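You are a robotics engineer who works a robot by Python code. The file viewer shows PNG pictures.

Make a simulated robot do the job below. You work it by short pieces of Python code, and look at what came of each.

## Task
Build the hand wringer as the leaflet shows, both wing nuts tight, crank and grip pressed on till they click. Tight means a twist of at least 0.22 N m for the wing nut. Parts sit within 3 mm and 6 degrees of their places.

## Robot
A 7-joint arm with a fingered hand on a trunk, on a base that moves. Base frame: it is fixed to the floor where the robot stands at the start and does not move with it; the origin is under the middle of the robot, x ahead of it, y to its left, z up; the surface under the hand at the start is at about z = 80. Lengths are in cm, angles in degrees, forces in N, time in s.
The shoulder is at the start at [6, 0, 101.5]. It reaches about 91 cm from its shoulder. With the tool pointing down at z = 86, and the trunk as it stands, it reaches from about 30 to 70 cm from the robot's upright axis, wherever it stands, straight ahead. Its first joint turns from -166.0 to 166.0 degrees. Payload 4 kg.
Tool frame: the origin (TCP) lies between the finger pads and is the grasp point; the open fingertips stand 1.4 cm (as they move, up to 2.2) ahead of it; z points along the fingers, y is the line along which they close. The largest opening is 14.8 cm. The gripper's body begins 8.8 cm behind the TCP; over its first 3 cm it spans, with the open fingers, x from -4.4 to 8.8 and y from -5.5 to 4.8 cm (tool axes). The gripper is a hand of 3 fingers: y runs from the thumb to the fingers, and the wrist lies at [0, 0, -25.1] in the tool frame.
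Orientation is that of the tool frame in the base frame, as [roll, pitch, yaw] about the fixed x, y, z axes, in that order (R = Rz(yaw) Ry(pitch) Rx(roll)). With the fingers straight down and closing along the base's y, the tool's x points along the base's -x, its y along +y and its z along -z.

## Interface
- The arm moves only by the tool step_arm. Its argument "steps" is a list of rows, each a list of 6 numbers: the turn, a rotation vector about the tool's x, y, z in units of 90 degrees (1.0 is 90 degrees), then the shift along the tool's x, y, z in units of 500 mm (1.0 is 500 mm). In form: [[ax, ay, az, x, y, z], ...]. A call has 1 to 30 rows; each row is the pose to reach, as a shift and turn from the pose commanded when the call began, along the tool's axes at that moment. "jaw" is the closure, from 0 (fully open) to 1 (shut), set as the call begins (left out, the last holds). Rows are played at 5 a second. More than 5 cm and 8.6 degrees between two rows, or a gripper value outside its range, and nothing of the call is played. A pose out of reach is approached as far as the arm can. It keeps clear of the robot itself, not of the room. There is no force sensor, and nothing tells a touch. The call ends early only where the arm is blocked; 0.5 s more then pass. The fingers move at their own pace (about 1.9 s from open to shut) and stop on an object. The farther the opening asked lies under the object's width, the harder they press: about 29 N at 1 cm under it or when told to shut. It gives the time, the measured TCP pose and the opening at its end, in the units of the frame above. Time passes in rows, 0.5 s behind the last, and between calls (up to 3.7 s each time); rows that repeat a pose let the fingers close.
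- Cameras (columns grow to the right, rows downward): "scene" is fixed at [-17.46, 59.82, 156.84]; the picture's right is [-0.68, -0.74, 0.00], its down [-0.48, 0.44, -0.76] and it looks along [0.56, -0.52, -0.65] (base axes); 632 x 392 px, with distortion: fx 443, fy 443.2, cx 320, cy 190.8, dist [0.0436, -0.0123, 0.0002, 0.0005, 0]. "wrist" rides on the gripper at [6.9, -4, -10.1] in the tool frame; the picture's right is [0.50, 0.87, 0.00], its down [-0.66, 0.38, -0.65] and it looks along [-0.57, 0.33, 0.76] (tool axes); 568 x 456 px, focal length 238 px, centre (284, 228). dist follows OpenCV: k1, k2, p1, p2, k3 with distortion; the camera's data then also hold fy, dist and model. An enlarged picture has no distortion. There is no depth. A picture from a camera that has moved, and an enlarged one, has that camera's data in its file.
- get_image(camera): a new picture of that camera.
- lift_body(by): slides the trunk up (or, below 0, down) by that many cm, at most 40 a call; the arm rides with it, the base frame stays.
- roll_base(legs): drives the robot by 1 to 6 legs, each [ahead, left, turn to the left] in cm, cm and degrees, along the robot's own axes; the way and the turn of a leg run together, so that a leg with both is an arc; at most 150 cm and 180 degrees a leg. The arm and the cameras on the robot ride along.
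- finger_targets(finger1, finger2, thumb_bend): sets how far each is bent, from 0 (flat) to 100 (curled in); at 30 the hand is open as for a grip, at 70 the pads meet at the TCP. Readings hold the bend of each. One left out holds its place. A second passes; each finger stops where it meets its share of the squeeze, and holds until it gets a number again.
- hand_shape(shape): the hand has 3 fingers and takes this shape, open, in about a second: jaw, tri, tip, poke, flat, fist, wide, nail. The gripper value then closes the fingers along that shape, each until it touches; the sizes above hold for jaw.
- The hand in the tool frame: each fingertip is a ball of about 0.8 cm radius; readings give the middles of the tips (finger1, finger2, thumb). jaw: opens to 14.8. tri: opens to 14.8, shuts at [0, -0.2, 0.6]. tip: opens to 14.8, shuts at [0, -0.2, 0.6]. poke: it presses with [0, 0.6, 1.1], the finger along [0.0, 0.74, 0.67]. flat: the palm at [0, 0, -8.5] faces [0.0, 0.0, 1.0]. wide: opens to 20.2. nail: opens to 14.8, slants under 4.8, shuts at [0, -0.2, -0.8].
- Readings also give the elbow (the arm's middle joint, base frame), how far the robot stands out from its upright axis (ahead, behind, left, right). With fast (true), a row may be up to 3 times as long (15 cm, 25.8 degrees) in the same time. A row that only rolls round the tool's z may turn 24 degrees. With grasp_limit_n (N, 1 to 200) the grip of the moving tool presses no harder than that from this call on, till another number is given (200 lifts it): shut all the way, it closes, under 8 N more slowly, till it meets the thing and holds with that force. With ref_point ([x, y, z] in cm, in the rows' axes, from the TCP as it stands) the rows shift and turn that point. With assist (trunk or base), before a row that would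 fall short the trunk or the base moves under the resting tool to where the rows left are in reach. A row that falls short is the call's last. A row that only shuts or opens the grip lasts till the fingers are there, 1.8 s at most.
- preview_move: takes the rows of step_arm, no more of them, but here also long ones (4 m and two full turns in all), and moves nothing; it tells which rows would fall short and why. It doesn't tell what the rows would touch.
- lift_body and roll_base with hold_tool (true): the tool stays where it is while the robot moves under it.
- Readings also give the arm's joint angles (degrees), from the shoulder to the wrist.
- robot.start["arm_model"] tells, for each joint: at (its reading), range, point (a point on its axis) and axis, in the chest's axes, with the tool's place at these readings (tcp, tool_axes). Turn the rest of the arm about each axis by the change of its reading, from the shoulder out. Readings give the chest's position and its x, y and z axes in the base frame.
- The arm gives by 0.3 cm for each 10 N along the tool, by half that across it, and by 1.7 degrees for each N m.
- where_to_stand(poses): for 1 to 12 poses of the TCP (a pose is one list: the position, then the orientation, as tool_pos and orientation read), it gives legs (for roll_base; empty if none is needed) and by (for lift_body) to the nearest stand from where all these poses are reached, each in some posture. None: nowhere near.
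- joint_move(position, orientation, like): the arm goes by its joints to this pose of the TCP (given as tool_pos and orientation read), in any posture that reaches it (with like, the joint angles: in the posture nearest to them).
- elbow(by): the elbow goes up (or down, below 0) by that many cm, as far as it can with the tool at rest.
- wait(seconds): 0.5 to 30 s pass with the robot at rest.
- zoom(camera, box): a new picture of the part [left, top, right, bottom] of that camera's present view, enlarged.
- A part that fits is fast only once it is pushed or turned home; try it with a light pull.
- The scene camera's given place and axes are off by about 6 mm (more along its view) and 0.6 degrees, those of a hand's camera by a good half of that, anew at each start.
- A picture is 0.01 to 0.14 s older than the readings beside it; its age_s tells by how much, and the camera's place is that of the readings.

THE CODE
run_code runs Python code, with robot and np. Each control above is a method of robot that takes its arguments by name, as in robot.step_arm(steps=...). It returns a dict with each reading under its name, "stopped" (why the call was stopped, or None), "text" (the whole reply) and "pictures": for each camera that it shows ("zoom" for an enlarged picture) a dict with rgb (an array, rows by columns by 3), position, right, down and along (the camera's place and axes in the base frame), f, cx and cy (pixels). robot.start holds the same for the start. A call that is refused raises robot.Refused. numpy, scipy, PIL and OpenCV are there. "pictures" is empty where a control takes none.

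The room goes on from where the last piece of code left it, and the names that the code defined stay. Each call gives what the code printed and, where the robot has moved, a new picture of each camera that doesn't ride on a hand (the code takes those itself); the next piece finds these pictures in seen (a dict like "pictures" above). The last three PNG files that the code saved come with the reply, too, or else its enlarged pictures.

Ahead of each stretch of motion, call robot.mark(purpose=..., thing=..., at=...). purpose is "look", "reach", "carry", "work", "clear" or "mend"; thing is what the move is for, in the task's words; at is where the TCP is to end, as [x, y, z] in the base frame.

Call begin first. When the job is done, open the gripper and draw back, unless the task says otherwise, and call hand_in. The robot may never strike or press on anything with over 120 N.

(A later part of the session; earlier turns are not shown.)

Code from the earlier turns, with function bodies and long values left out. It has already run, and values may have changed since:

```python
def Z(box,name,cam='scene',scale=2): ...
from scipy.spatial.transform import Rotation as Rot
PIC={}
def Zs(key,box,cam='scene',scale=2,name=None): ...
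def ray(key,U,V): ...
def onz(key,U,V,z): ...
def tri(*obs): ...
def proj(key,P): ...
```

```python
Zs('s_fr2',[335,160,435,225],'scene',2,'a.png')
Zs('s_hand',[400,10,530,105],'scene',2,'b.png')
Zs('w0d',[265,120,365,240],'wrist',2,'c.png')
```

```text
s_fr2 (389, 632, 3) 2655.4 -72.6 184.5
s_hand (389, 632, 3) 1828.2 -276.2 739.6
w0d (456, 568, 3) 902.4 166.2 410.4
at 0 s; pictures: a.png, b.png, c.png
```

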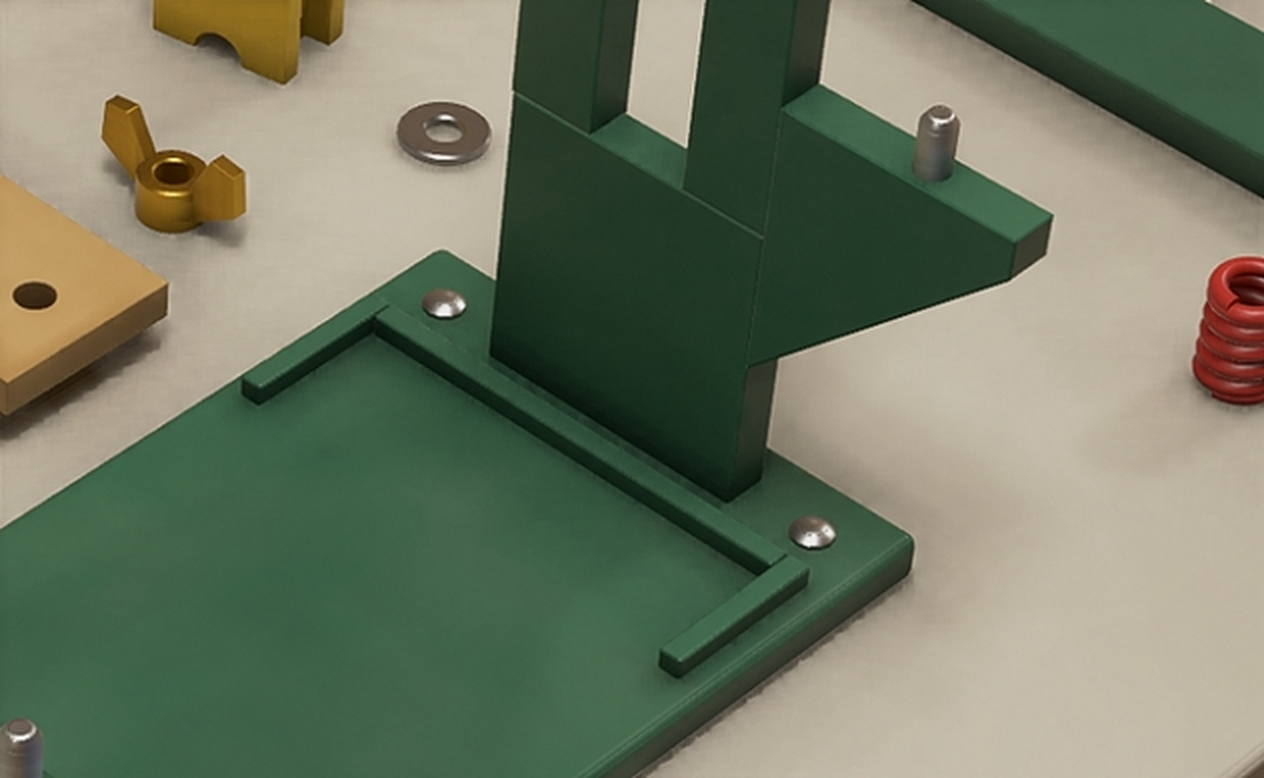

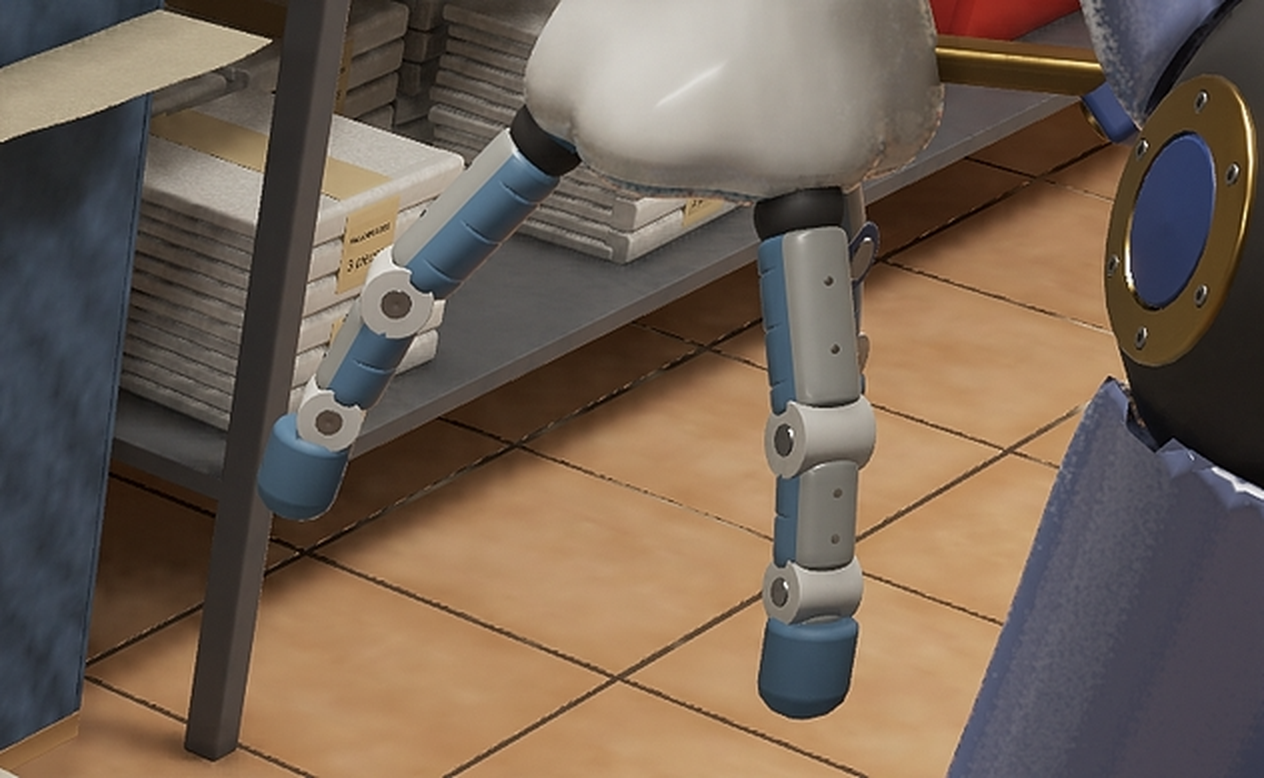

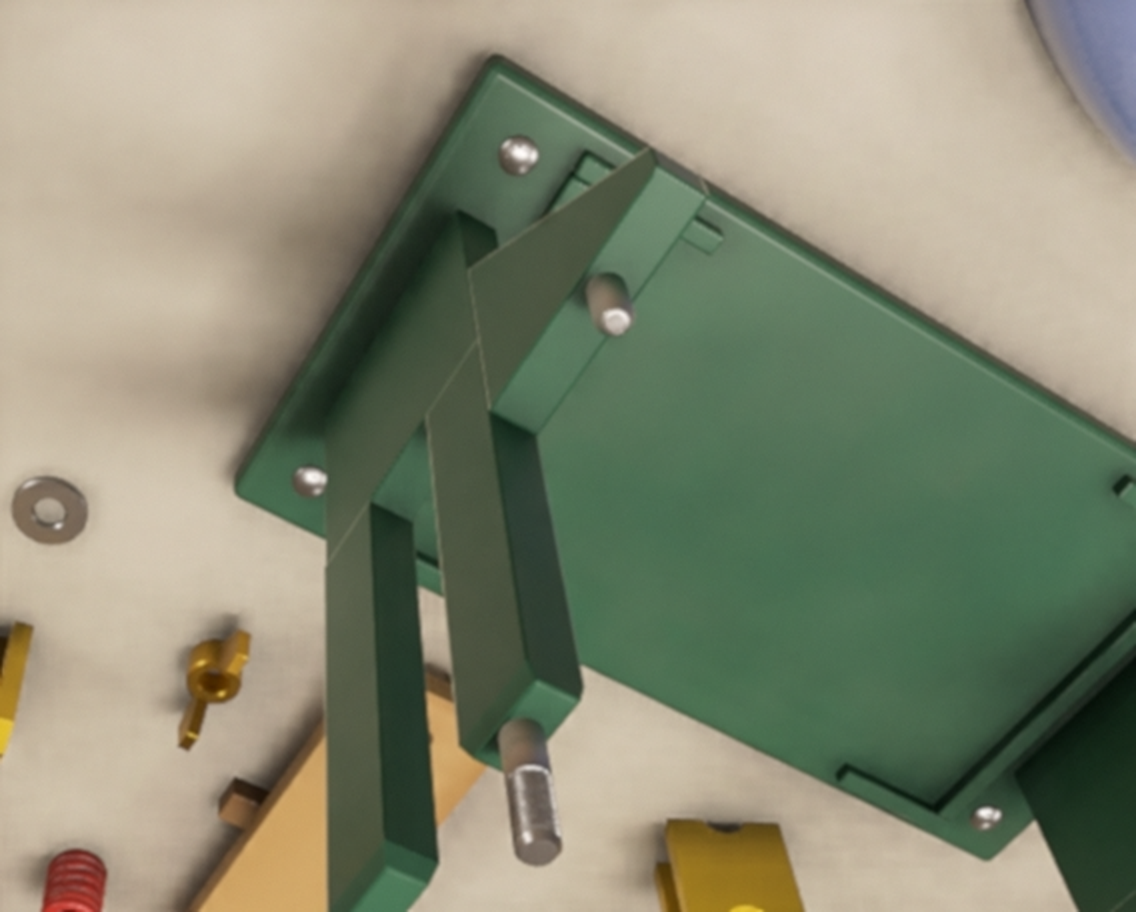

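```python
OBS={
'scr_Rn':[('s_fr2',812,532),('w0d',518,155)],
'scr_Rf':[('s_fr2',444,302),('w0d',310,480)],
'scr_Lf':[('s_fl2',245,318),('w0d',987,817)],
'scr_Ln':[('s_fl2',612,610),('w0c',799,412)],
'pinR':[('s_fr2',940,113),('w0d',616,320)],
'pinL':[('s_fl2',677,188),('w0c',955,558)],
'studR':[('s_fr',707,86),('w0d',538,850)],
'washR':[('s_fr2',444,128),('w0d',50,511)],
'brRn_out':[('s_fr2',1052,215),('w0d',654,166)],
'brRn_in':[('s_fr2',1014,243),('w0d',706,195)],
}
for k,o in OBS.items(): print(k,*tri(*o))
print(onz('s_fl',310,105,101))
```

```text
scr_Rn [ 30.53 -12.08  81.01] [0.09214694235351321, 0.09214694235350716]
scr_Rf [ 41.13 -12.05  80.94] [0.07626577380281002, 0.07626577380283094]
scr_Lf [40.96 13.32 80.92] [0.034553003793835725, 0.03455300379384439]
scr_Ln [30.37 13.2  80.9 ] [0.1034504931598895, 0.10345049315989618]
pinR [ 28.98 -11.99  93.13] [0.14927777112136723, 0.1492777711213713]
pinL [28.82 13.28 93.03] [0.17118534822085946, 0.17118534822087045]
studR [ 33.47 -11.86 104.02] [0.11675935202110646, 0.11675935202110672]
washR [ 46.36 -17.85  79.86] [0.06634127678650995, 0.06634127678652431]
brRn_out [ 26.52 -12.66  91.69] [0.11999783473842751, 0.11999783473841732]
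brRn_in [ 26.49 -11.44  91.65] [0.12801415159626883, 0.12801415159625287]
[ 41.22  10.77 101.  ]
at 0 s; pictures: none, as the robot has not moved
```

```python
Zs('s_tr1',[215,260,315,325],'scene',2,'a.png')
Zs('s_tr2',[170,318,270,383],'scene',2,'b.png')
Zs('s_cr',[170,235,270,300],'scene',2,'c.png')
```

```text
s_tr1 (389, 632, 3) 2668.9 646.3 -415.3
s_tr2 (389, 632, 3) 2679.2 916.2 -763.0
s_cr (389, 632, 3) 2662.1 914.4 -264.3
at 0 s; pictures: a.png, b.png, c.png
```

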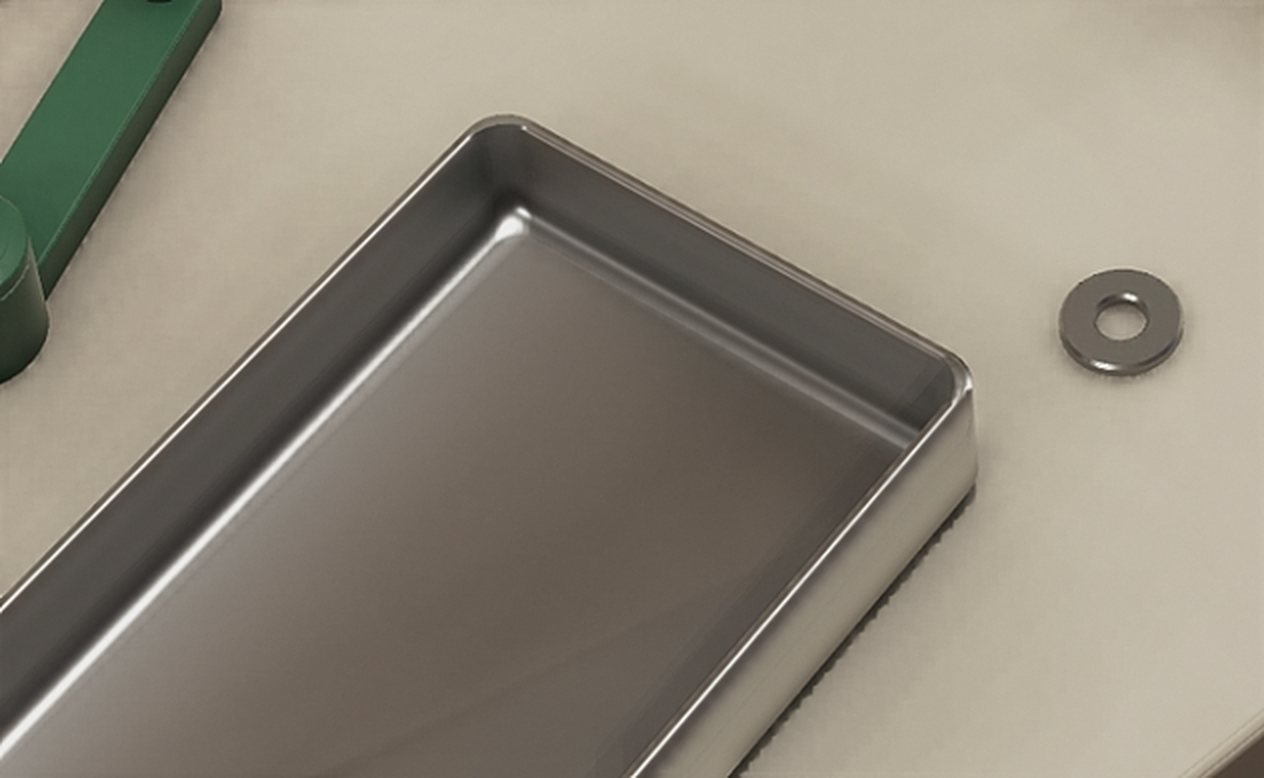

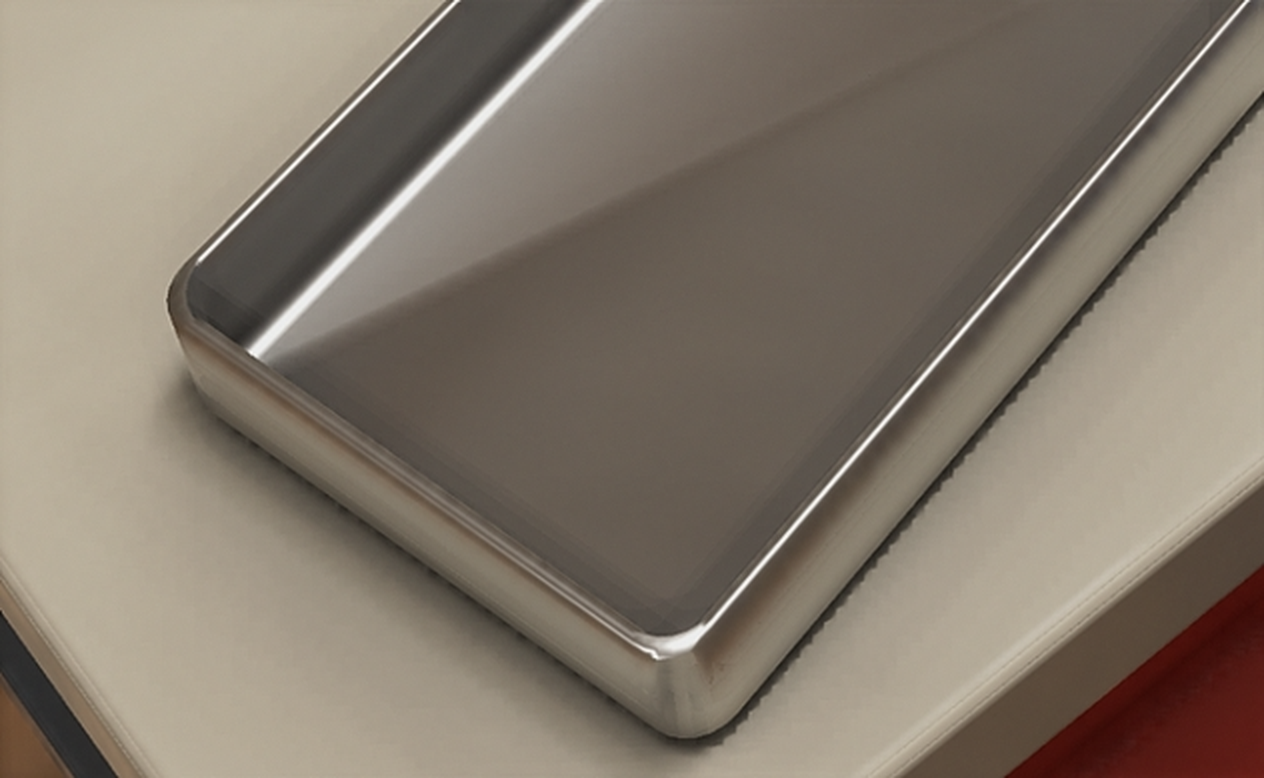

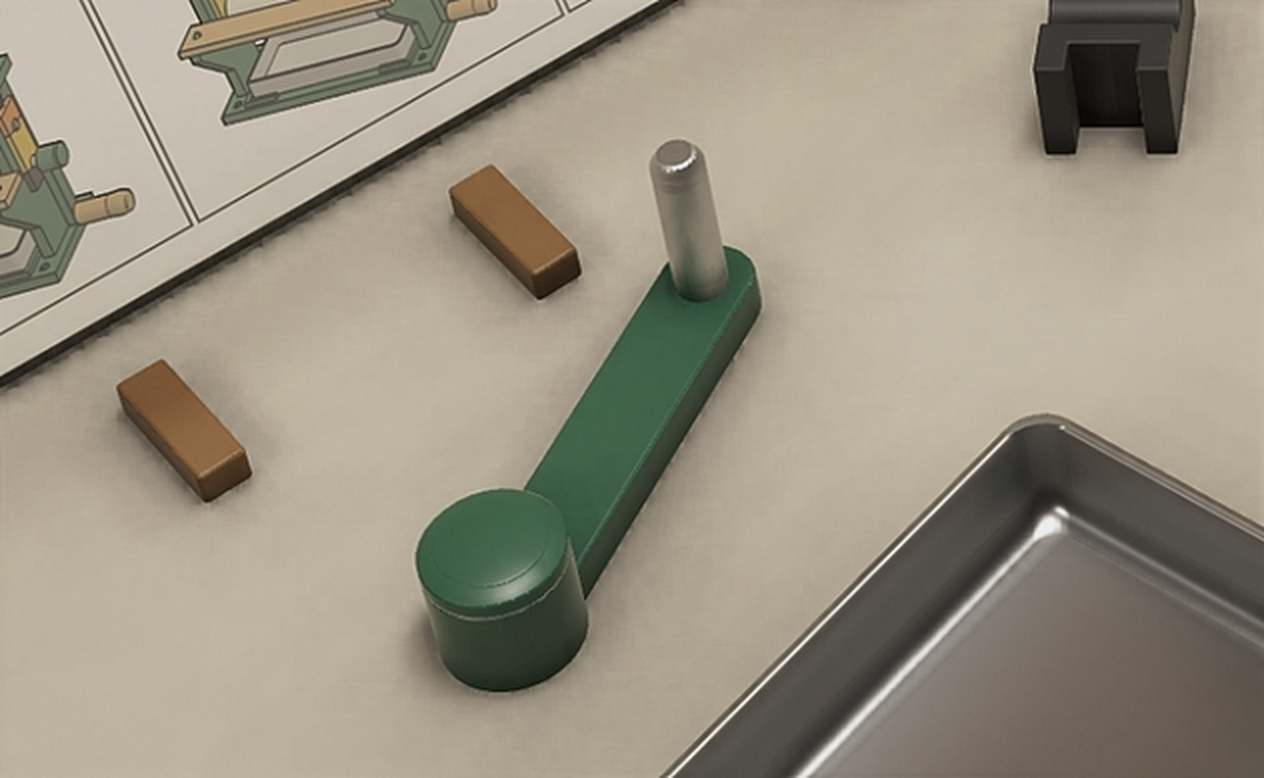

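```python
Zs('s_gb',[225,188,325,253],'scene',2,'a.png')
Zs('s_ro1',[275,110,375,175],'scene',2,'b.png')
Zs('s_ro2',[330,85,430,150],'scene',2,'c.png')
```

```text
s_gb (389, 632, 3) 2658.8 585.5 16.7
s_ro1 (389, 632, 3) 2658.8 286.0 484.2
s_ro2 (389, 632, 3) 2662.1 -43.4 633.7
at 0 s; pictures: a.png, b.png, c.png
```

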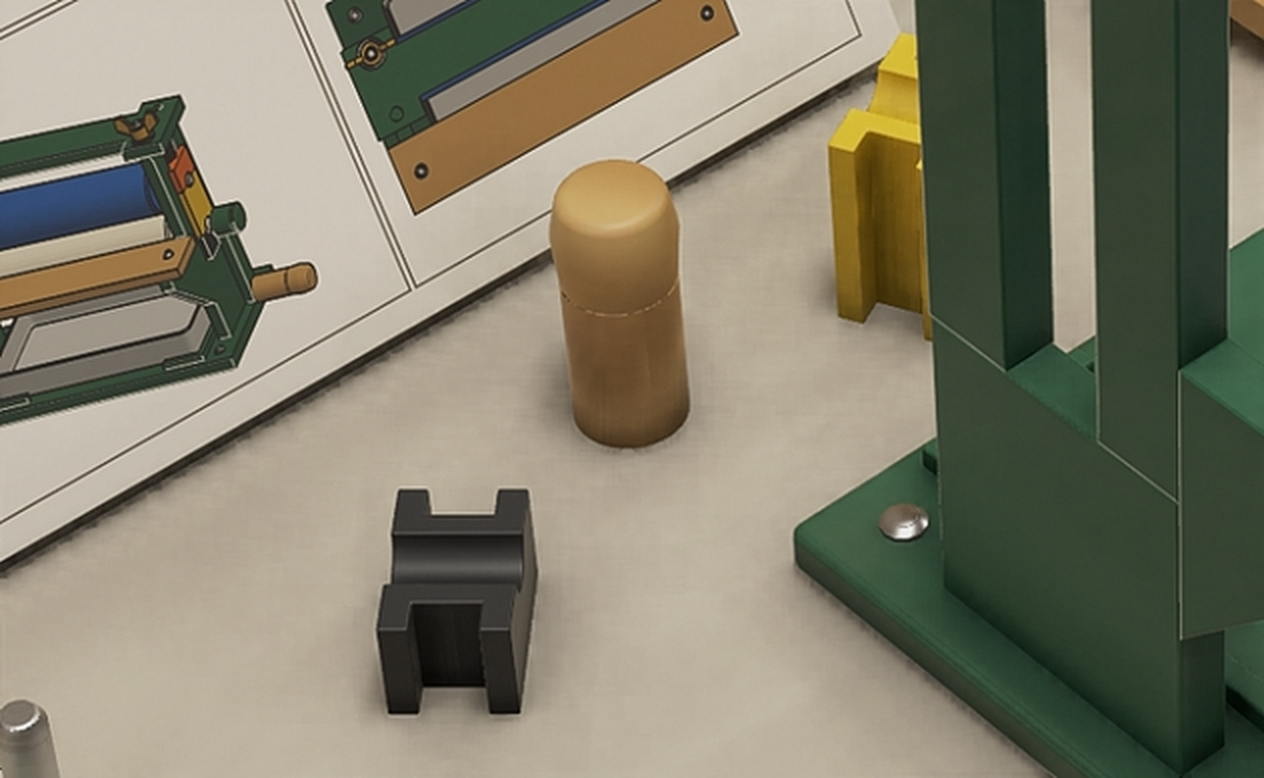

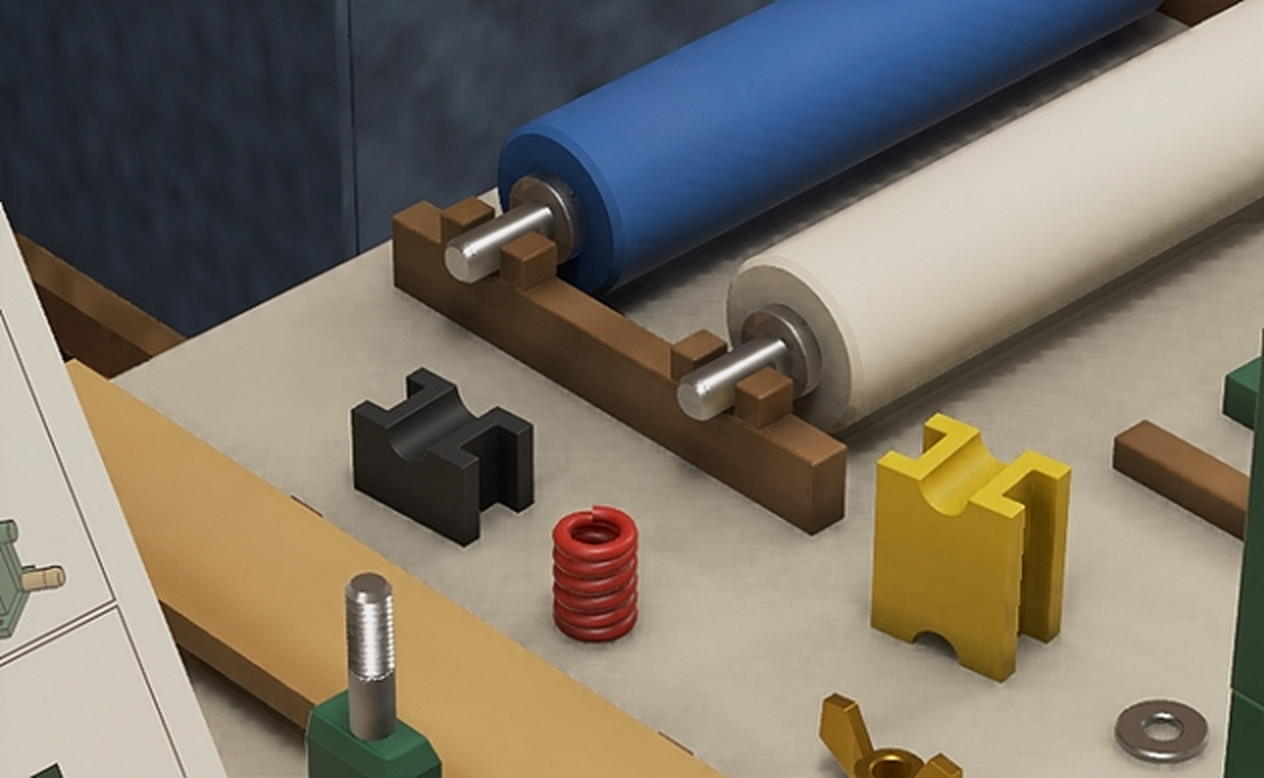

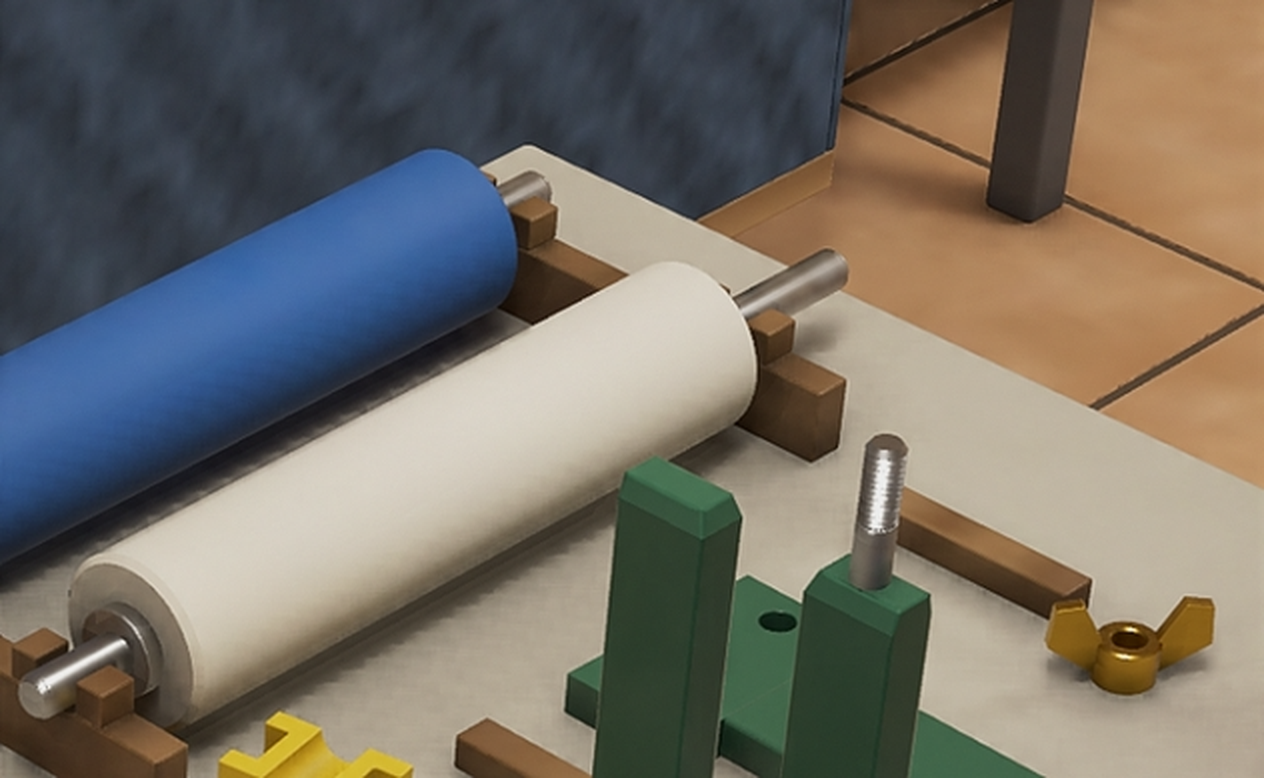

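```python
Zs('s_or',[395,128,495,195],'scene',2,'a.png')
p=Zs('l5',[215,90,275,140],'scene',2,'b.png')
Zs('w0e',[200,200,310,300],'wrist',2,'c.png')
```

```text
s_or (389, 632, 3) 2580.2 -408.0 364.8
l5 (389, 632, 3) 3457.3 899.7 784.5
w0e (456, 568, 3) 1082.9 416.2 127.7
at 0 s; pictures: a.png, b.png, c.png
```

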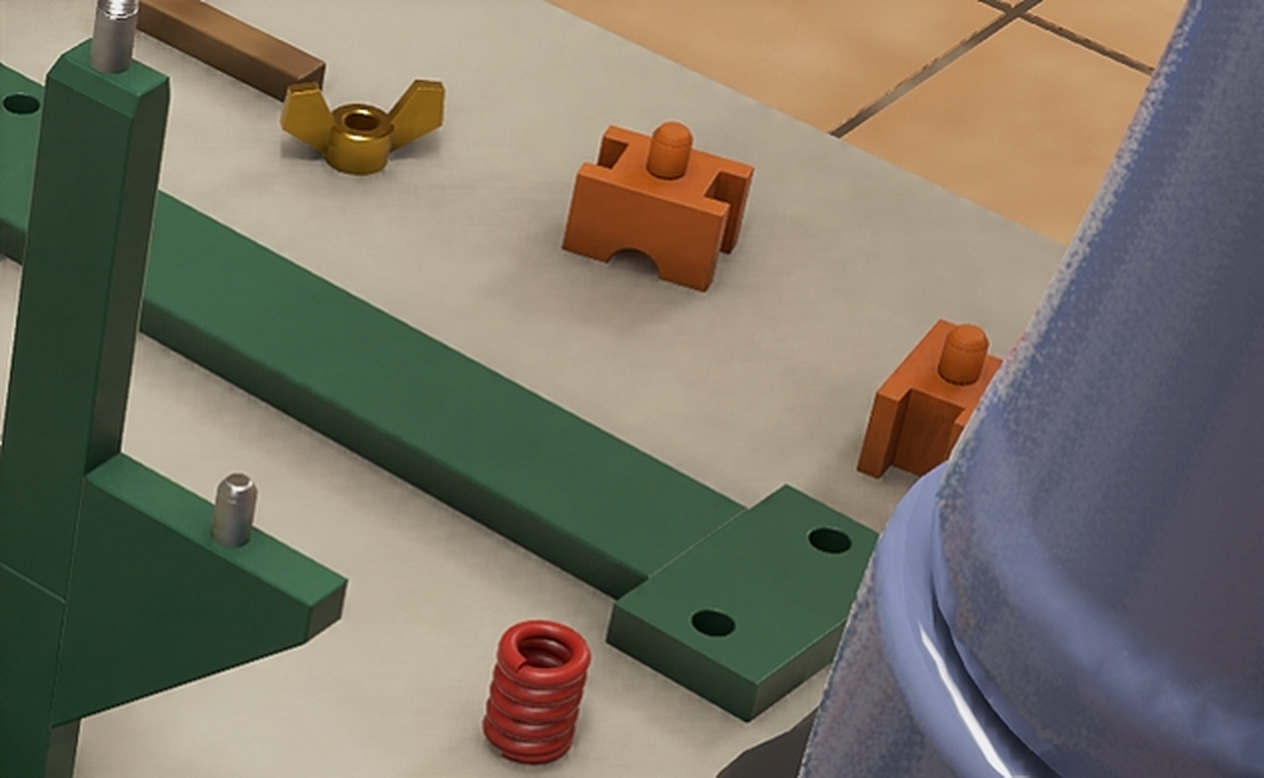

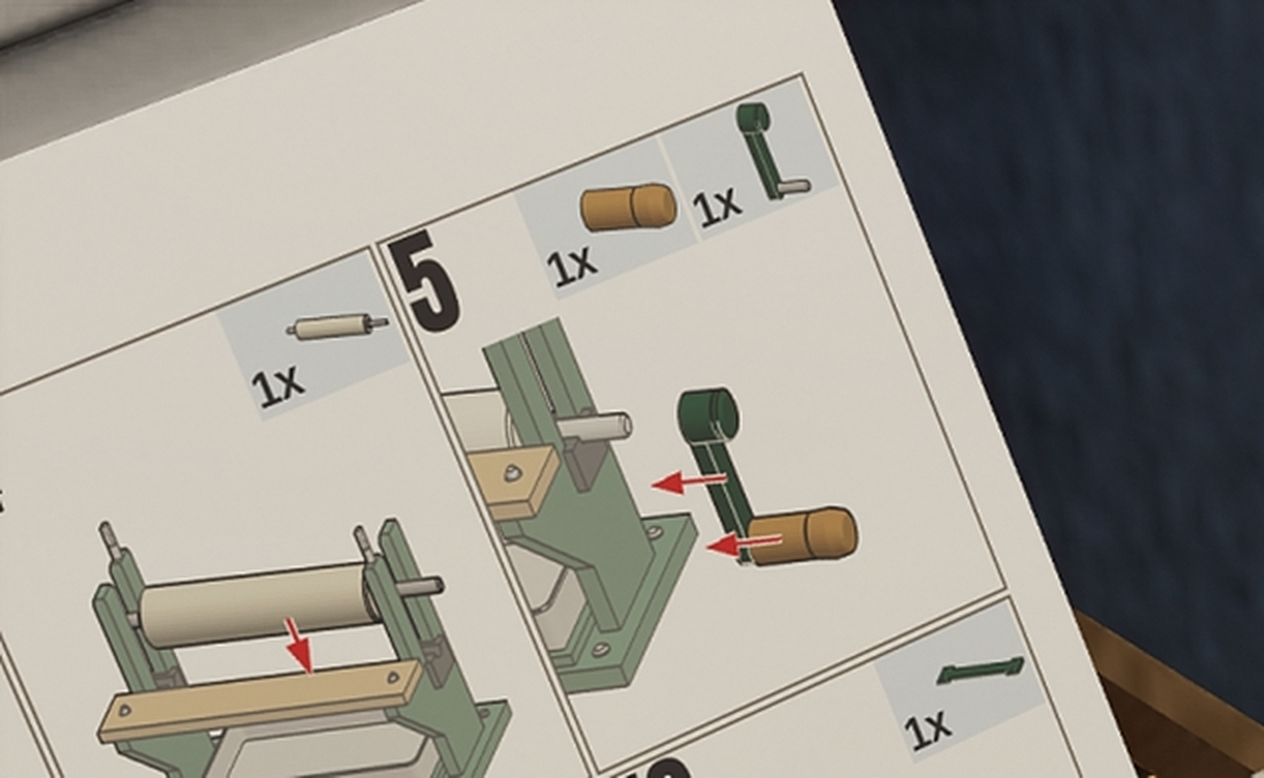

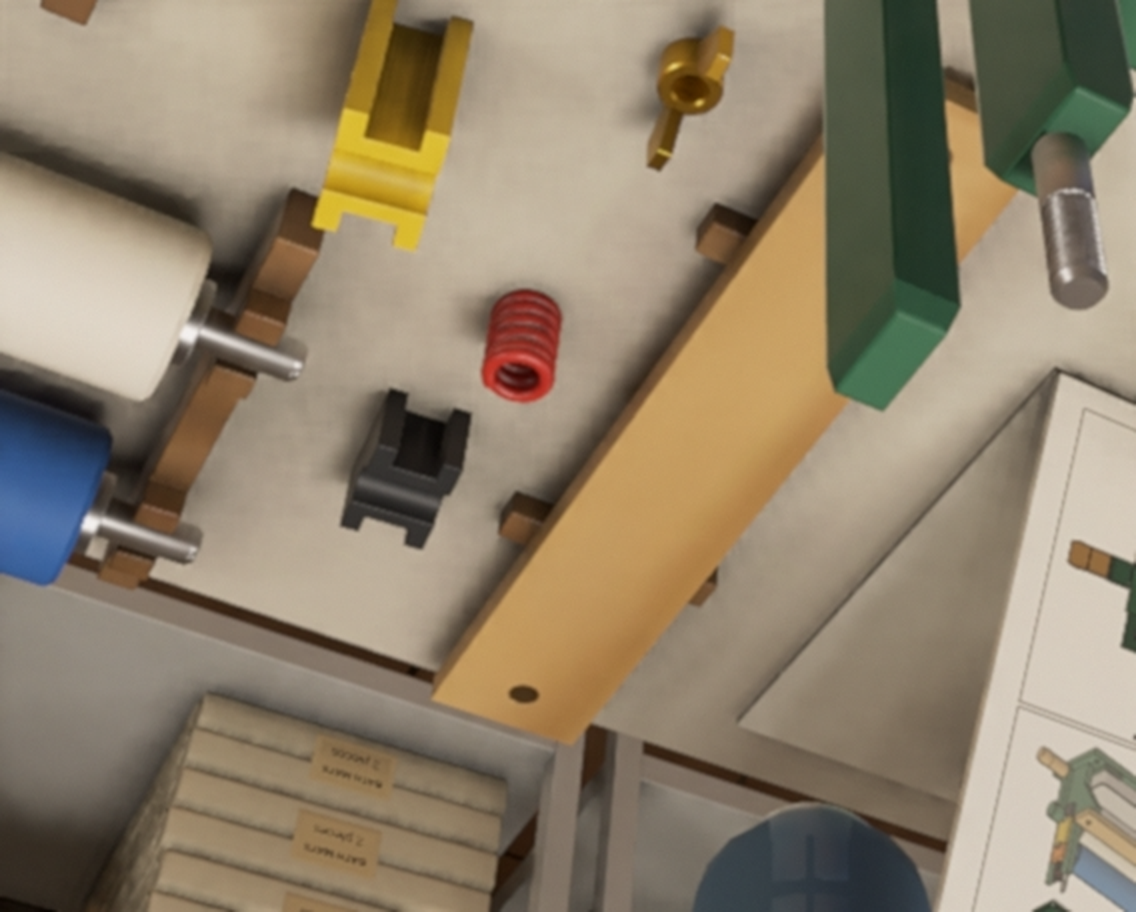

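```python
from scipy.optimize import least_squares
OBS.update({
'bkR_fm':[('s_ro1',421,368),('w0e',341,525)],
'bkR_fp':[('s_ro1',353,409),('w0e',422,547)],
'ylR_fp':[('s_ro1',878,459),('w0e',415,250)],
'ylR_fm':[('s_ro1',938,413),('w0e',313,227)],
'ylR_np':[('s_ro1',1005,515),('w0e',449,137)],
'spr1':[('s_ro1',595,532),('w0e',518,374)],
'nut1':[('s_fl',830,288),('w0e',689,90)],
'bar_np':[('s_or',713,623),('w0a',805,405)],
'bar_nm':[('s_or',829,540),('w0a',621,283)],
'bar_fm':[('s_fr',597,262),('w0b',227,265)],
'bar_c_np':[('s_or',757,685),('w0a',880,349)],
'spr2':[('s_or',544,649),('w0a',975,592)],
'washL':[('s_tr1',1121,317),('w0c',951,443)],
'grip_top':[('s_gb',612,198),('w0c',581,717)],
'or1_fp':[('s_or',579,164),('w0a',203,637)],
'or1_nm':[('s_or',754,167),('w0a',73,443)],
'or2_fm':[('s_or',940,320),('w0a',215,180)],
'or2_fp':[('s_or',877,392),('w0a',396,255)],
})
CAL={'scene':np.zeros(6),'wrist':np.zeros(6)}
def camof(p): return 'scene' if abs(p['position'][2]-156.84)<0.01 and abs(p['position'][0]+17.46)<0.01 else 'wrist'
def cpose(p,cal=None):
    c=(cal or CAL)[camof(p)]
    R=np.array([p['right'],p['down'],p['along']],float).T
    u,_,vt=np.linalg.svd(R);R=u@vt
    o=np.array(p['position'],float)+R@c[:3]
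    R=R@Rot.from_rotvec(np.radians(c[3:])).as_matrix()
    if 'dp' in p and cal is None:
        o=o+p['dp'][:3]; R=Rot.from_rotvec(np.radians(p['dp'][3:])).as_matrix()@R
    return o,R
def ray(key,U,V):
    p=PIC[key] if isinstance(key,str) else key
    s=p.get('scale',1);o,R=cpose(p)
    d=R@np.array([(U/s-p['cx'])/p['f'],(V/s-p['cy'])/p['f'],1])
    return o,d/np.linalg.norm(d)
def proj(key,P,cal=None):
    p=PIC[key] if isinstance(key,str) else key
    s=p.get('scale',1);o,R=cpose(p,cal);v=(np.array(P,float)-o)@R
    return np.stack([(v[...,0]/v[...,2]*p['f']+p['cx'])*s,(v[...,1]/v[...,2]*p['f']+p['cy'])*s],-1)
SAMEZ=[['scr_Rn','scr_Rf','scr_Lf','scr_Ln'],['pinR','pinL'],['washR','washL'],['bar_np','bar_nm','bar_fm','bar_c_np'],['spr1','spr2'],['or1_fp','or1_nm','or2_fm','or2_fp']]
PTS={}
def BA(verbose=True):
    names=[k for k in OBS if len(OBS[k])>=2]
    P0=np.array([tri(*OBS[k])[0] for k in names])
    # distinct wrist poses get a small own error
    poses={}
    for k in names:
        for key,U,V in OBS[k]:
            if camof(PIC[key])=='wrist': poses.setdefault(tuple(np.round(PIC[key]['position'],2)),len(poses))
    npz=len(poses)
    ob=[]
    for i,k in enumerate(names):
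        for key,U,V in OBS[k]:
            p=PIC[key];s=p['scale'];R=np.array([p['right'],p['down'],p['along']],float).T
            u,_,vt=np.linalg.svd(R);R=u@vt
            w=camof(p)=='wrist'
            ob.append((i,w,poses[tuple(np.round(p['position'],2))] if w else npz,np.array(p['position'],float),R,[(U/s-p['cx'])/p['f'],(V/s-p['cy'])/p['f']],max(2.0/(s*p['f']),0.0012 if w else 0.0004),k,key))
    I=np.array([o[0] for o in ob]);W=np.array([int(o[1]) for o in ob]);J=np.array([o[2] for o in ob]);O=np.array([o[3] for o in ob]);RR=np.array([o[4] for o in ob]);UV=np.array([o[5] for o in ob]);SG=np.array([o[6] for o in ob])
    def res(x):
        c=x[:12].reshape(2,6);dp=np.vstack([x[12:12+6*npz].reshape(-1,6),np.zeros(6)]);P=x[12+6*npz:].reshape(-1,3)
        Rc=Rot.from_rotvec(np.radians(c[:,3:])).as_matrix();Rp=Rot.from_rotvec(np.radians(dp[:,3:])).as_matrix()
        o=O+np.einsum('nij,nj->ni',RR,c[W,:3])+dp[J,:3];R=Rp[J]@RR@Rc[W]
        v=np.einsum('ni,nij->nj',P[I]-o,R)
        r=[((v[:,:2]/v[:,2:]-UV)/SG[:,None]).ravel(),c[0]/[.45,.45,.8,.45,.45,.45],c[1]/[.25,.25,.35,.25,.25,.25],(dp[:-1]/[.04,.04,.04,.07,.07,.07]).ravel()]
        for g in SAMEZ:
            z=np.array([P[names.index(k),2] for k in g if k in names]); r.append((z-z.mean())/0.02)
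        return np.concatenate(r)
    x0=np.concatenate([CAL['scene'],CAL['wrist'],np.zeros(6*npz),P0.ravel()])
    s=least_squares(res,x0,loss='soft_l1',f_scale=1.5)
    x=s.x;CAL['scene']=x[:6];CAL['wrist']=x[6:12]
    cov=np.linalg.inv(s.jac.T@s.jac);sd=np.sqrt(np.diag(cov))
    P=x[12+6*npz:].reshape(-1,3);dp=x[12:12+6*npz].reshape(-1,6)
    for p in PIC.values():
        t=tuple(np.round(p['position'],2))
        if t in poses: p['dp']=dp[poses[t]]
    for k,q in zip(names,P): PTS[k]=q
    r=res(x)[:2*len(ob)].reshape(-1,2)
    print('cal',CAL,'sd',sd[:12],'rms',np.sqrt((r**2).mean()))
    for o,q in zip(ob,r):
        if np.linalg.norm(q)>2.5: print('  big',o[7],o[8],q)
    if verbose:
        for i,k in enumerate(names):
            if verbose is True or k in verbose: print(k,P[i],sd[12+6*npz+3*i:][:3])
    return dp
BA()
```

```text
cal {'scene': array([ 0.12,  0.09, -0.06,  0.07,  0.07,  0.3 ]), 'wrist': array([-0.01,  0.04,  0.03, -0.  ,  0.39,  0.29])} sd [0.39 0.34 0.69 0.12 0.21 0.2  0.25 0.23 0.32 0.15 0.23 0.2 ] rms 0.3756441686312662
scr_Rn [ 30.18 -11.85  81.4 ] [0.32 0.28 0.45]
scr_Rf [ 40.66 -11.83  81.4 ] [0.37 0.3  0.45]
scr_Lf [40.57 13.41 81.4 ] [0.39 0.36 0.45]
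scr_Ln [30.08 13.35 81.4 ] [0.34 0.34 0.45]
pinR [ 28.67 -11.84  93.4 ] [0.3  0.27 0.38]
pinL [28.59 13.37 93.41] [0.32 0.33 0.38]
studR [ 33.14 -11.84 104.24] [0.3  0.27 0.32]
washR [ 45.81 -17.58  80.34] [0.41 0.32 0.47]
brRn_out [ 26.23 -12.49  91.94] [0.3  0.26 0.38]
brRn_in [ 26.2  -11.28  91.91] [0.3  0.26 0.38]
bkR_fm [ 66.67 -12.86  82.45] [0.54 0.36 0.47]
bkR_fp [ 66.42 -10.4   82.47] [0.54 0.36 0.47]
ylR_fp [ 53.51 -15.67  85.01] [0.44 0.33 0.44]
ylR_fm [ 53.97 -18.14  84.97] [0.45 0.33 0.45]
ylR_np [ 49.96 -16.31  84.9 ] [0.42 0.32 0.44]
spr1 [ 58.23 -10.96  82.76] [0.48 0.34 0.45]
nut1 [ 48.27 -10.92  81.32] [0.42 0.31 0.47]
bar_np [ 26.61 -29.25  81.3 ] [0.33 0.31 0.47]
bar_nm [ 26.53 -33.87  81.3 ] [0.33 0.33 0.47]
bar_fm [ 51.75 -34.35  81.3 ] [0.47 0.38 0.47]
bar_c_np [ 24.64 -28.09  81.3 ] [0.32 0.3  0.47]
spr2 [ 27.86 -23.91  82.77] [0.32 0.29 0.45]
washL [27.89 22.09 80.33] [0.35 0.38 0.47]
grip_top [47.98 14.49 85.8 ] [0.42 0.38 0.43]
or1_fp [ 38.92 -40.9   82.54] [0.4  0.4  0.49]
or1_nm [ 35.89 -44.17  82.54] [0.39 0.41 0.49]
or2_fm [ 28.95 -41.89  82.54] [0.35 0.39 0.49]
or2_fp [ 28.32 -38.16  82.54] [0.35 0.36 0.49]
at 0 s; pictures: none, as the robot has not moved
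```

```python
ZT=80.1
def vert(key,Ub,Vb,zb,Ut,Vt):
    # height of a point straight above a base point
    B=onz(key,Ub,Vb,zb);o,d=ray(key,Ut,Vt)
    t=((B-o)[:2]@d[:2])/(d[:2]@d[:2]);P=o+t*d
    return B,P
print('plate corner',vert('s_fl2',606,740,ZT,606,706))
zp=81.1
print('cheek L near out bottom/top(bracket)',vert('s_fl2',524,572,zp,522,167), 'slot bottom',vert('s_fl2',524,572,zp,520,299))
print('cheek L far out',vert('s_fl2',286,383,zp,274,112))
print('cheek L near in',onz('s_fl2',565,541,zp))
zs=vert('s_fl2',524,572,zp,520,299)[1][2]
for n,(k,U,V) in {'L slot near out':('s_fl2',440,239),'L slot far out':('s_fl2',348,167),'L slot far in':('s_fl2',394,138),'R slot far in':('s_fr2',592,133),'R slot far out':('s_fr2',627,112),'R slot near in':('s_fr2',685,189),'R far in':('s_fr2',514,92),'R near in':('s_fr2',763,238)}.items(): print(n,onz(k,U,V,zs))
B=onz('s_fl2',524,572,zp);o,d=ray('s_fl',520,440);t=((B-o)[:2]@d[:2])/(d[:2]@d[:2]);print('chamfer start',o+t*d)
for z in (101.0,101.2,101.4):
    print(z,[onz('s_fl',U,V,z) for U,V in [(484,337),(563,391),(524,417),(445,361)]])
print('stud L',onz('s_fl',310,105,PTS['studR'][2]))
print('stud R base', vert('s_fr',707,86,PTS['studR'][2],690,222))
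print('rails',[onz(k,U,V,zp) for k,U,V in [('s_fr2',376,334),('s_fr2',258,405),('s_fr2',660,670),('s_fl2',570,497),('s_fl2',677,585),('s_fl2',700,601),('s_fl2',853,493)]], vert('s_fr2',258,405,zp,258,389))
zr=81.5
print('rail tops',[onz(k,U,V,zr) for k,U,V in [('s_fr2',376,318),('s_fr2',258,389),('s_fr2',660,652),('s_fr2',771,568),('s_fl2',696,553),('s_fl2',836,459)]])
print('blackL',vert('s_gb',388,713,ZT,378,629),[onz('s_gb',U,V,82.45) for U,V in [(378,629),(516,628),(529,490),(398,490),(410,629),(482,628),(413,601),(484,600),(429,515),(496,515)]])
print('grip',onz('s_gb',631,447,ZT),onz('s_gb',573,405,ZT),onz('s_gb',689,405,ZT))
print('crank hub',onz('s_cr',510,625,ZT),onz('s_cr',437,640,ZT),onz('s_cr',587,612,ZT),vert('s_cr',512,626,ZT,490,545))
print('crank arm',vert('s_cr',760,312,ZT,755,280),'pin',vert('s_cr',701,278,80.9,676,153))
print('tray',vert('s_tr2',690,738,ZT,672,660))
for z in [82.4]:
    print([onz('s_tr1',U,V,z) for U,V in [(468,130),(0,598),(540,122),(950,350),(972,392),(640,777)]])
    print([onz('s_tr2',U,V,z) for U,V in [(445,0),(190,262),(178,330),(640,655),(705,640),(1263,8)]])
print('rollers',vert('s_ro1',812,533,ZT,812,468),onz('s_ro1',692,399,82.8),onz('s_ro1',459,263,82.8),onz('s_ro2',833,266,82.8),onz('s_ro2',536,187,82.8))
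print('board',vert('s_fl',666,502,81.9,666,534),onz('s_fl',692,414,81.9),onz('w0e',523,693,81.9),onz('s_fl',825,403,81.9),onz('w0e',432,699,81.9),onz('w0e',571,744,81.9))
print('leaflet',onz('s_gb',0,572,ZT),onz('s_fl',250,510,ZT),onz('w0e',1058,370,ZT),onz('w0e',738,720,ZT))
```

```text
plate corner (array([28.67, 14.84, 80.1 ]), array([28.68, 14.85, 81.06]))
cheek L near out bottom/top(bracket) (array([32.09, 13.74, 81.1 ]), array([32.1 , 13.75, 91.71])) slot bottom (array([32.09, 13.74, 81.1 ]), array([32.13, 13.78, 88.41]))
cheek L far out (array([38.89, 13.79, 81.1 ]), array([38.89, 13.8 , 88.4 ]))
cheek L near in [32.14 12.63 81.1 ]
L slot near out [34.26 13.8  88.41]
L slot far out [36.82 13.78 88.41]
L slot far in [36.82 12.63 88.41]
R slot far in [ 36.89 -11.59  88.41]
R slot far out [ 36.87 -12.68  88.41]
R slot near in [ 34.32 -11.56  88.41]
R far in [ 38.96 -11.46  88.41]
R near in [ 32.17 -11.48  88.41]
chamfer start [ 32.12  13.76 100.55]
101.0 [array([ 34.12,  12.73, 101.  ]), array([ 32.16,  12.74, 101.  ]), array([ 32.11,  13.68, 101.  ]), array([ 34.09,  13.64, 101.  ])]
101.2 [array([ 33.93,  12.9 , 101.2 ]), array([ 31.98,  12.91, 101.2 ]), array([ 31.93,  13.85, 101.2 ]), array([ 33.91,  13.81, 101.2 ])]
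101.4 [array([ 33.75,  13.07, 101.4 ]), array([ 31.81,  13.08, 101.4 ]), array([ 31.75,  14.01, 101.4 ]), array([ 33.72,  13.97, 101.4 ])]
stud L [ 37.7   13.37 104.24]
stud R base (array([ 33.13, -11.83, 104.24]), array([ 33.11, -11.84, 101.24]))
rails [array([ 41.17, -10.18,  81.1 ]), array([41.28, -6.51, 81.1 ]), array([29.76, -6.5 , 81.1 ]), array([32.89, 11.79, 81.1 ]), array([29.88, 11.85, 81.1 ]), array([29.3 , 11.81, 81.1 ]), array([29.26,  7.74, 81.1 ])] (array([41.28, -6.51, 81.1 ]), array([41.29, -6.5 , 81.56]))
rail tops [array([ 41.24, -10.22,  81.5 ]), array([41.34, -6.55, 81.5 ]), array([29.87, -6.56, 81.5 ]), array([ 29.96, -10.23,  81.5 ]), array([29.96, 11.28, 81.5 ]), array([29.85,  7.62, 81.5 ])]
blackL (array([44.46, 23.32, 80.1 ]), array([44.44, 23.28, 82.45])) [array([44.44, 23.28, 82.45]), array([42.66, 21.33, 82.45]), array([45.45, 18.88, 82.45]), array([47.2 , 20.76, 82.45]), array([44.02, 22.83, 82.45]), array([43.1 , 21.81, 82.45]), array([44.58, 22.35, 82.45]), array([43.67, 21.33, 82.45]), array([46.23, 20.73, 82.45]), array([45.34, 19.77, 82.45])]
grip [47.  15.3 80.1] [48.78 15.41 80.1 ] [47.15 13.66 80.1 ]
crank hub [41.78 37.04 80.1 ] [42.38 38.16 80.1 ] [41.09 35.88 80.1 ] (array([41.74, 37.02, 80.1 ]), array([41.74, 37.04, 82.38]))
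crank arm (array([44.83, 29.66, 80.1 ]), array([44.82, 29.64, 81.  ])) pin (array([45.63, 30.31, 80.9 ]), array([45.62, 30.29, 84.33]))
tray (array([22.57, 45.93, 80.1 ]), array([22.55, 45.87, 82.36]))
[array([37.66, 28.9 , 82.4 ]), array([34.92, 40.35, 82.4 ]), array([36.94, 27.85, 82.4 ]), array([28.12, 25.72, 82.4 ]), array([27.2 , 26.01, 82.4 ]), array([25.09, 34.71, 82.4 ])]
[array([34.41, 42.35, 82.4 ]), array([33.03, 47.74, 82.4 ]), array([32.13, 48.46, 82.4 ]), array([22.91, 46.18, 82.4 ]), array([22.46, 45.36, 82.4 ]), array([25.32, 32.8 , 82.4 ])]
rollers (array([ 57.24, -17.37,  80.1 ]), array([ 57.28, -17.33,  82.05])) [ 60.65 -16.49  82.8 ] [ 69.17 -16.41  82.8 ] [ 60.8  -47.27  82.8 ] [ 69.41 -44.6   82.8 ]
board (array([44.88, -2.38, 81.9 ]), array([44.87, -2.39, 80.98])) [46.65 -4.9  81.9 ] [72.02 -4.61 81.9 ] [44.91 -7.34 81.9 ] [73.75 -7.05 81.9 ] [73.71 -2.1  81.9 ]
leaflet [52.82 26.72 80.1 ] [52.51  3.08 80.1 ] [52.8  3.5 80.1] [71.98  3.21 80.1 ]
at 0 s; pictures: none, as the robot has not moved
```

```python
from scipy.spatial.transform import Slerp
def Rrpy(o): return Rot.from_euler('xyz',o,degrees=True).as_matrix()
def Rdown(yaw): return Rrpy([180,0,yaw])
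def rpy(R): return Rot.from_matrix(R).as_euler('xyz',degrees=True)
def Rax(ax,deg): return Rot.from_rotvec(np.radians(deg)*np.array(ax,float)/np.linalg.norm(ax)).as_matrix()
S={'p':np.array([25.06,-20.51,115.53]),'R':Rdown(180),'last':robot.start}
LOG=[]
def rows_of(poses):
    return [list(map(float,np.concatenate([Rot.from_matrix(S['R'].T@R).as_rotvec()/(np.pi/2),S['R'].T@(p-S['p'])/50]))) for p,R in poses]
def plan(wps,v=4.5,w=8.0,blend=4.0,ease=True,end=None):
    """rows through the waypoints (p,R[,v]); corners are rounded"""
    P=[S['p']]+[np.array(a[0],float) for a in wps];Rs=[S['R']]+[a[1] for a in wps]
    V=[a[2] if len(a)>2 else v for a in wps]
    n=len(P)-1;L=[np.linalg.norm(P[i+1]-P[i]) for i in range(n)]
    sl=Slerp(np.arange(n+1),Rot.from_matrix(np.array(Rs)))
    lin=lambda s:(lambda i:P[i]+(P[i+1]-P[i])*(s-i))(min(int(s),n-1))
    ss=np.linspace(0,n,200*n+1);pp=np.array([lin(s) for s in ss])
    for i in range(1,n):
        b=min(blend,0.45*L[i-1],0.45*L[i])
        if b<0.05: continue
        a0=i-b/L[i-1];a1=i+b/L[i];A=lin(a0);B=lin(a1)
        for j,s in enumerate(ss):
            if a0<s<a1:
                t=0.5*(s-a0)/(i-a0) if s<i else 0.5+0.5*(s-i)/(a1-i)
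                pp[j]=(1-t)**2*A+2*t*(1-t)*P[i]+t*t*B
    rr=sl(ss);da=np.degrees((rr[:-1].inv()*rr[1:]).magnitude());dd=np.linalg.norm(np.diff(pp,axis=0),axis=1)
    vv=np.array([V[min(int(s),n-1)] for s in ss[:-1]])
    T=np.concatenate([[0],np.cumsum(np.maximum(np.maximum(dd/vv,da/w),1e-9))]);tot=T[-1]
    if ease and tot>1.5:
        m=int(np.ceil(tot+1.0));st=np.ones(m);st[0]=0.55;st[-1]=0.45
    else:
        m=max(1,int(np.ceil(tot)));st=np.ones(m)
    ts=np.cumsum(st)/st.sum()*tot
    s2=np.clip(np.interp(ts,T,ss),0,n)
    return [(np.array([np.interp(s,ss,pp[:,k]) for k in range(3)]),sl([s]).as_matrix()[0]) for s in s2]
def show(r):
    p=np.array(r['tool_pos']);R=Rrpy(r['orientation'])
    e=np.degrees(Rot.from_matrix(R@S['R'].T).as_rotvec())
    print('t',r['clock'],'pos',p,'ori',r['orientation'],'| err',p-S['p'],e,'| open',r['opening'],'bend',r['bend'],'| q',r['joint angles'],'trunk',r['trunk travel left (down, up)'],'stopped',r['stopped'])
def play(poses,quiet=False,**kw):
    r=None
    nch=int(np.ceil(len(poses)/30));sz=int(np.ceil(len(poses)/nch))
    for i in range(0,len(poses),sz):
        ch=poses[i:i+sz]
        r=robot.step_arm(steps=rows_of(ch),**kw)
        S['p'],S['R']=np.array(ch[-1][0],float),ch[-1][1];S['last']=r
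        LOG.append((S['p'].copy(),S['R'].copy(),{k:v for k,v in r.items() if k!='pictures'}))
        if r['stopped'] or np.linalg.norm(np.array(r['tool_pos'])-S['p'])>1.5:
            show(r);print(r['text']);raise RuntimeError('move stopped')
    if not quiet: show(r)
    return r
def go(wps,v=4.5,w=8.0,blend=4.0,ease=True,hold=0,**kw):
    ps=plan(wps,v,w,blend,ease);ps+= [ps[-1]]*hold
    return play(ps,**kw)
def prev(wps):
    r=robot.preview_move(steps=rows_of([(np.array(a[0],float),a[1]) for a in wps]));print(r['text']);return r
def fingers(a=None,b=None,t=None):
    kw={k:float(v) for k,v in dict(finger1=a,finger2=b,thumb_bend=t).items() if v is not None}
    r=robot.finger_targets(**kw);S['last']=r;show(r);print('tips',r['fingertips']);return r
def mark(purpose,thing,at): robot.mark(purpose=purpose,thing=thing,at=[round(float(x),1) for x in at])
r=prev([([31,2,114],Rdown(150)),([30,33,104],Rdown(104)),([30,37,82.3],Rdown(104)),([30,37,109],Rdown(104)),([35.5,0.6,109],Rdown(90)),([35.5,0.6,83],Rdown(90)),([35.5,0.6,109],Rdown(90)),([59,-5,100],Rdown(180)),([59,-5,82.5],Rdown(180)),([59,-5,110],Rdown(180)),([28.6,0.6,110],Rdown(90)),([28.6,0.6,93],Rdown(90))])
print([k for k in r])
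p=Zs('s_all',[0,0,632,392],'scene',2)
o,d=ray('s_all',510,161);print('leaflet top right',o+d*(3.3-o[1])/d[1])
o,d=ray('s_all',161,294);print('leaflet top left',o+d*(42-o[1])/d[1],onz('s_all',297,551,ZT))
print('table',onz('s_all',164,480,ZT),onz('s_all',745,192,ZT),onz('s_all',720,570,ZT))
```

```text
every row is in reach
fingertips at the last pose, as now bent (base frame): [[32.7, 7.7, 92.5], [32.7, -6.5, 92.5], [20.4, 0.6, 92.5]]
['stopped', 'text', 'every row is in reach', 'fingertips at the last pose, as now bent (base frame)', 'pictures']
s_all (389, 632, 3) 443.8 320.0 189.5
leaflet top right [ 67.03   3.3  106.93]
leaflet top left [87.96 42.   94.89] [53.3  45.39 80.1 ]
table [73.93 52.01 80.1 ] [ 74.12 -50.43  80.1 ] [20.11 13.52 80.1 ]
at 0 s; pictures: scene, 035_zoom.png
```

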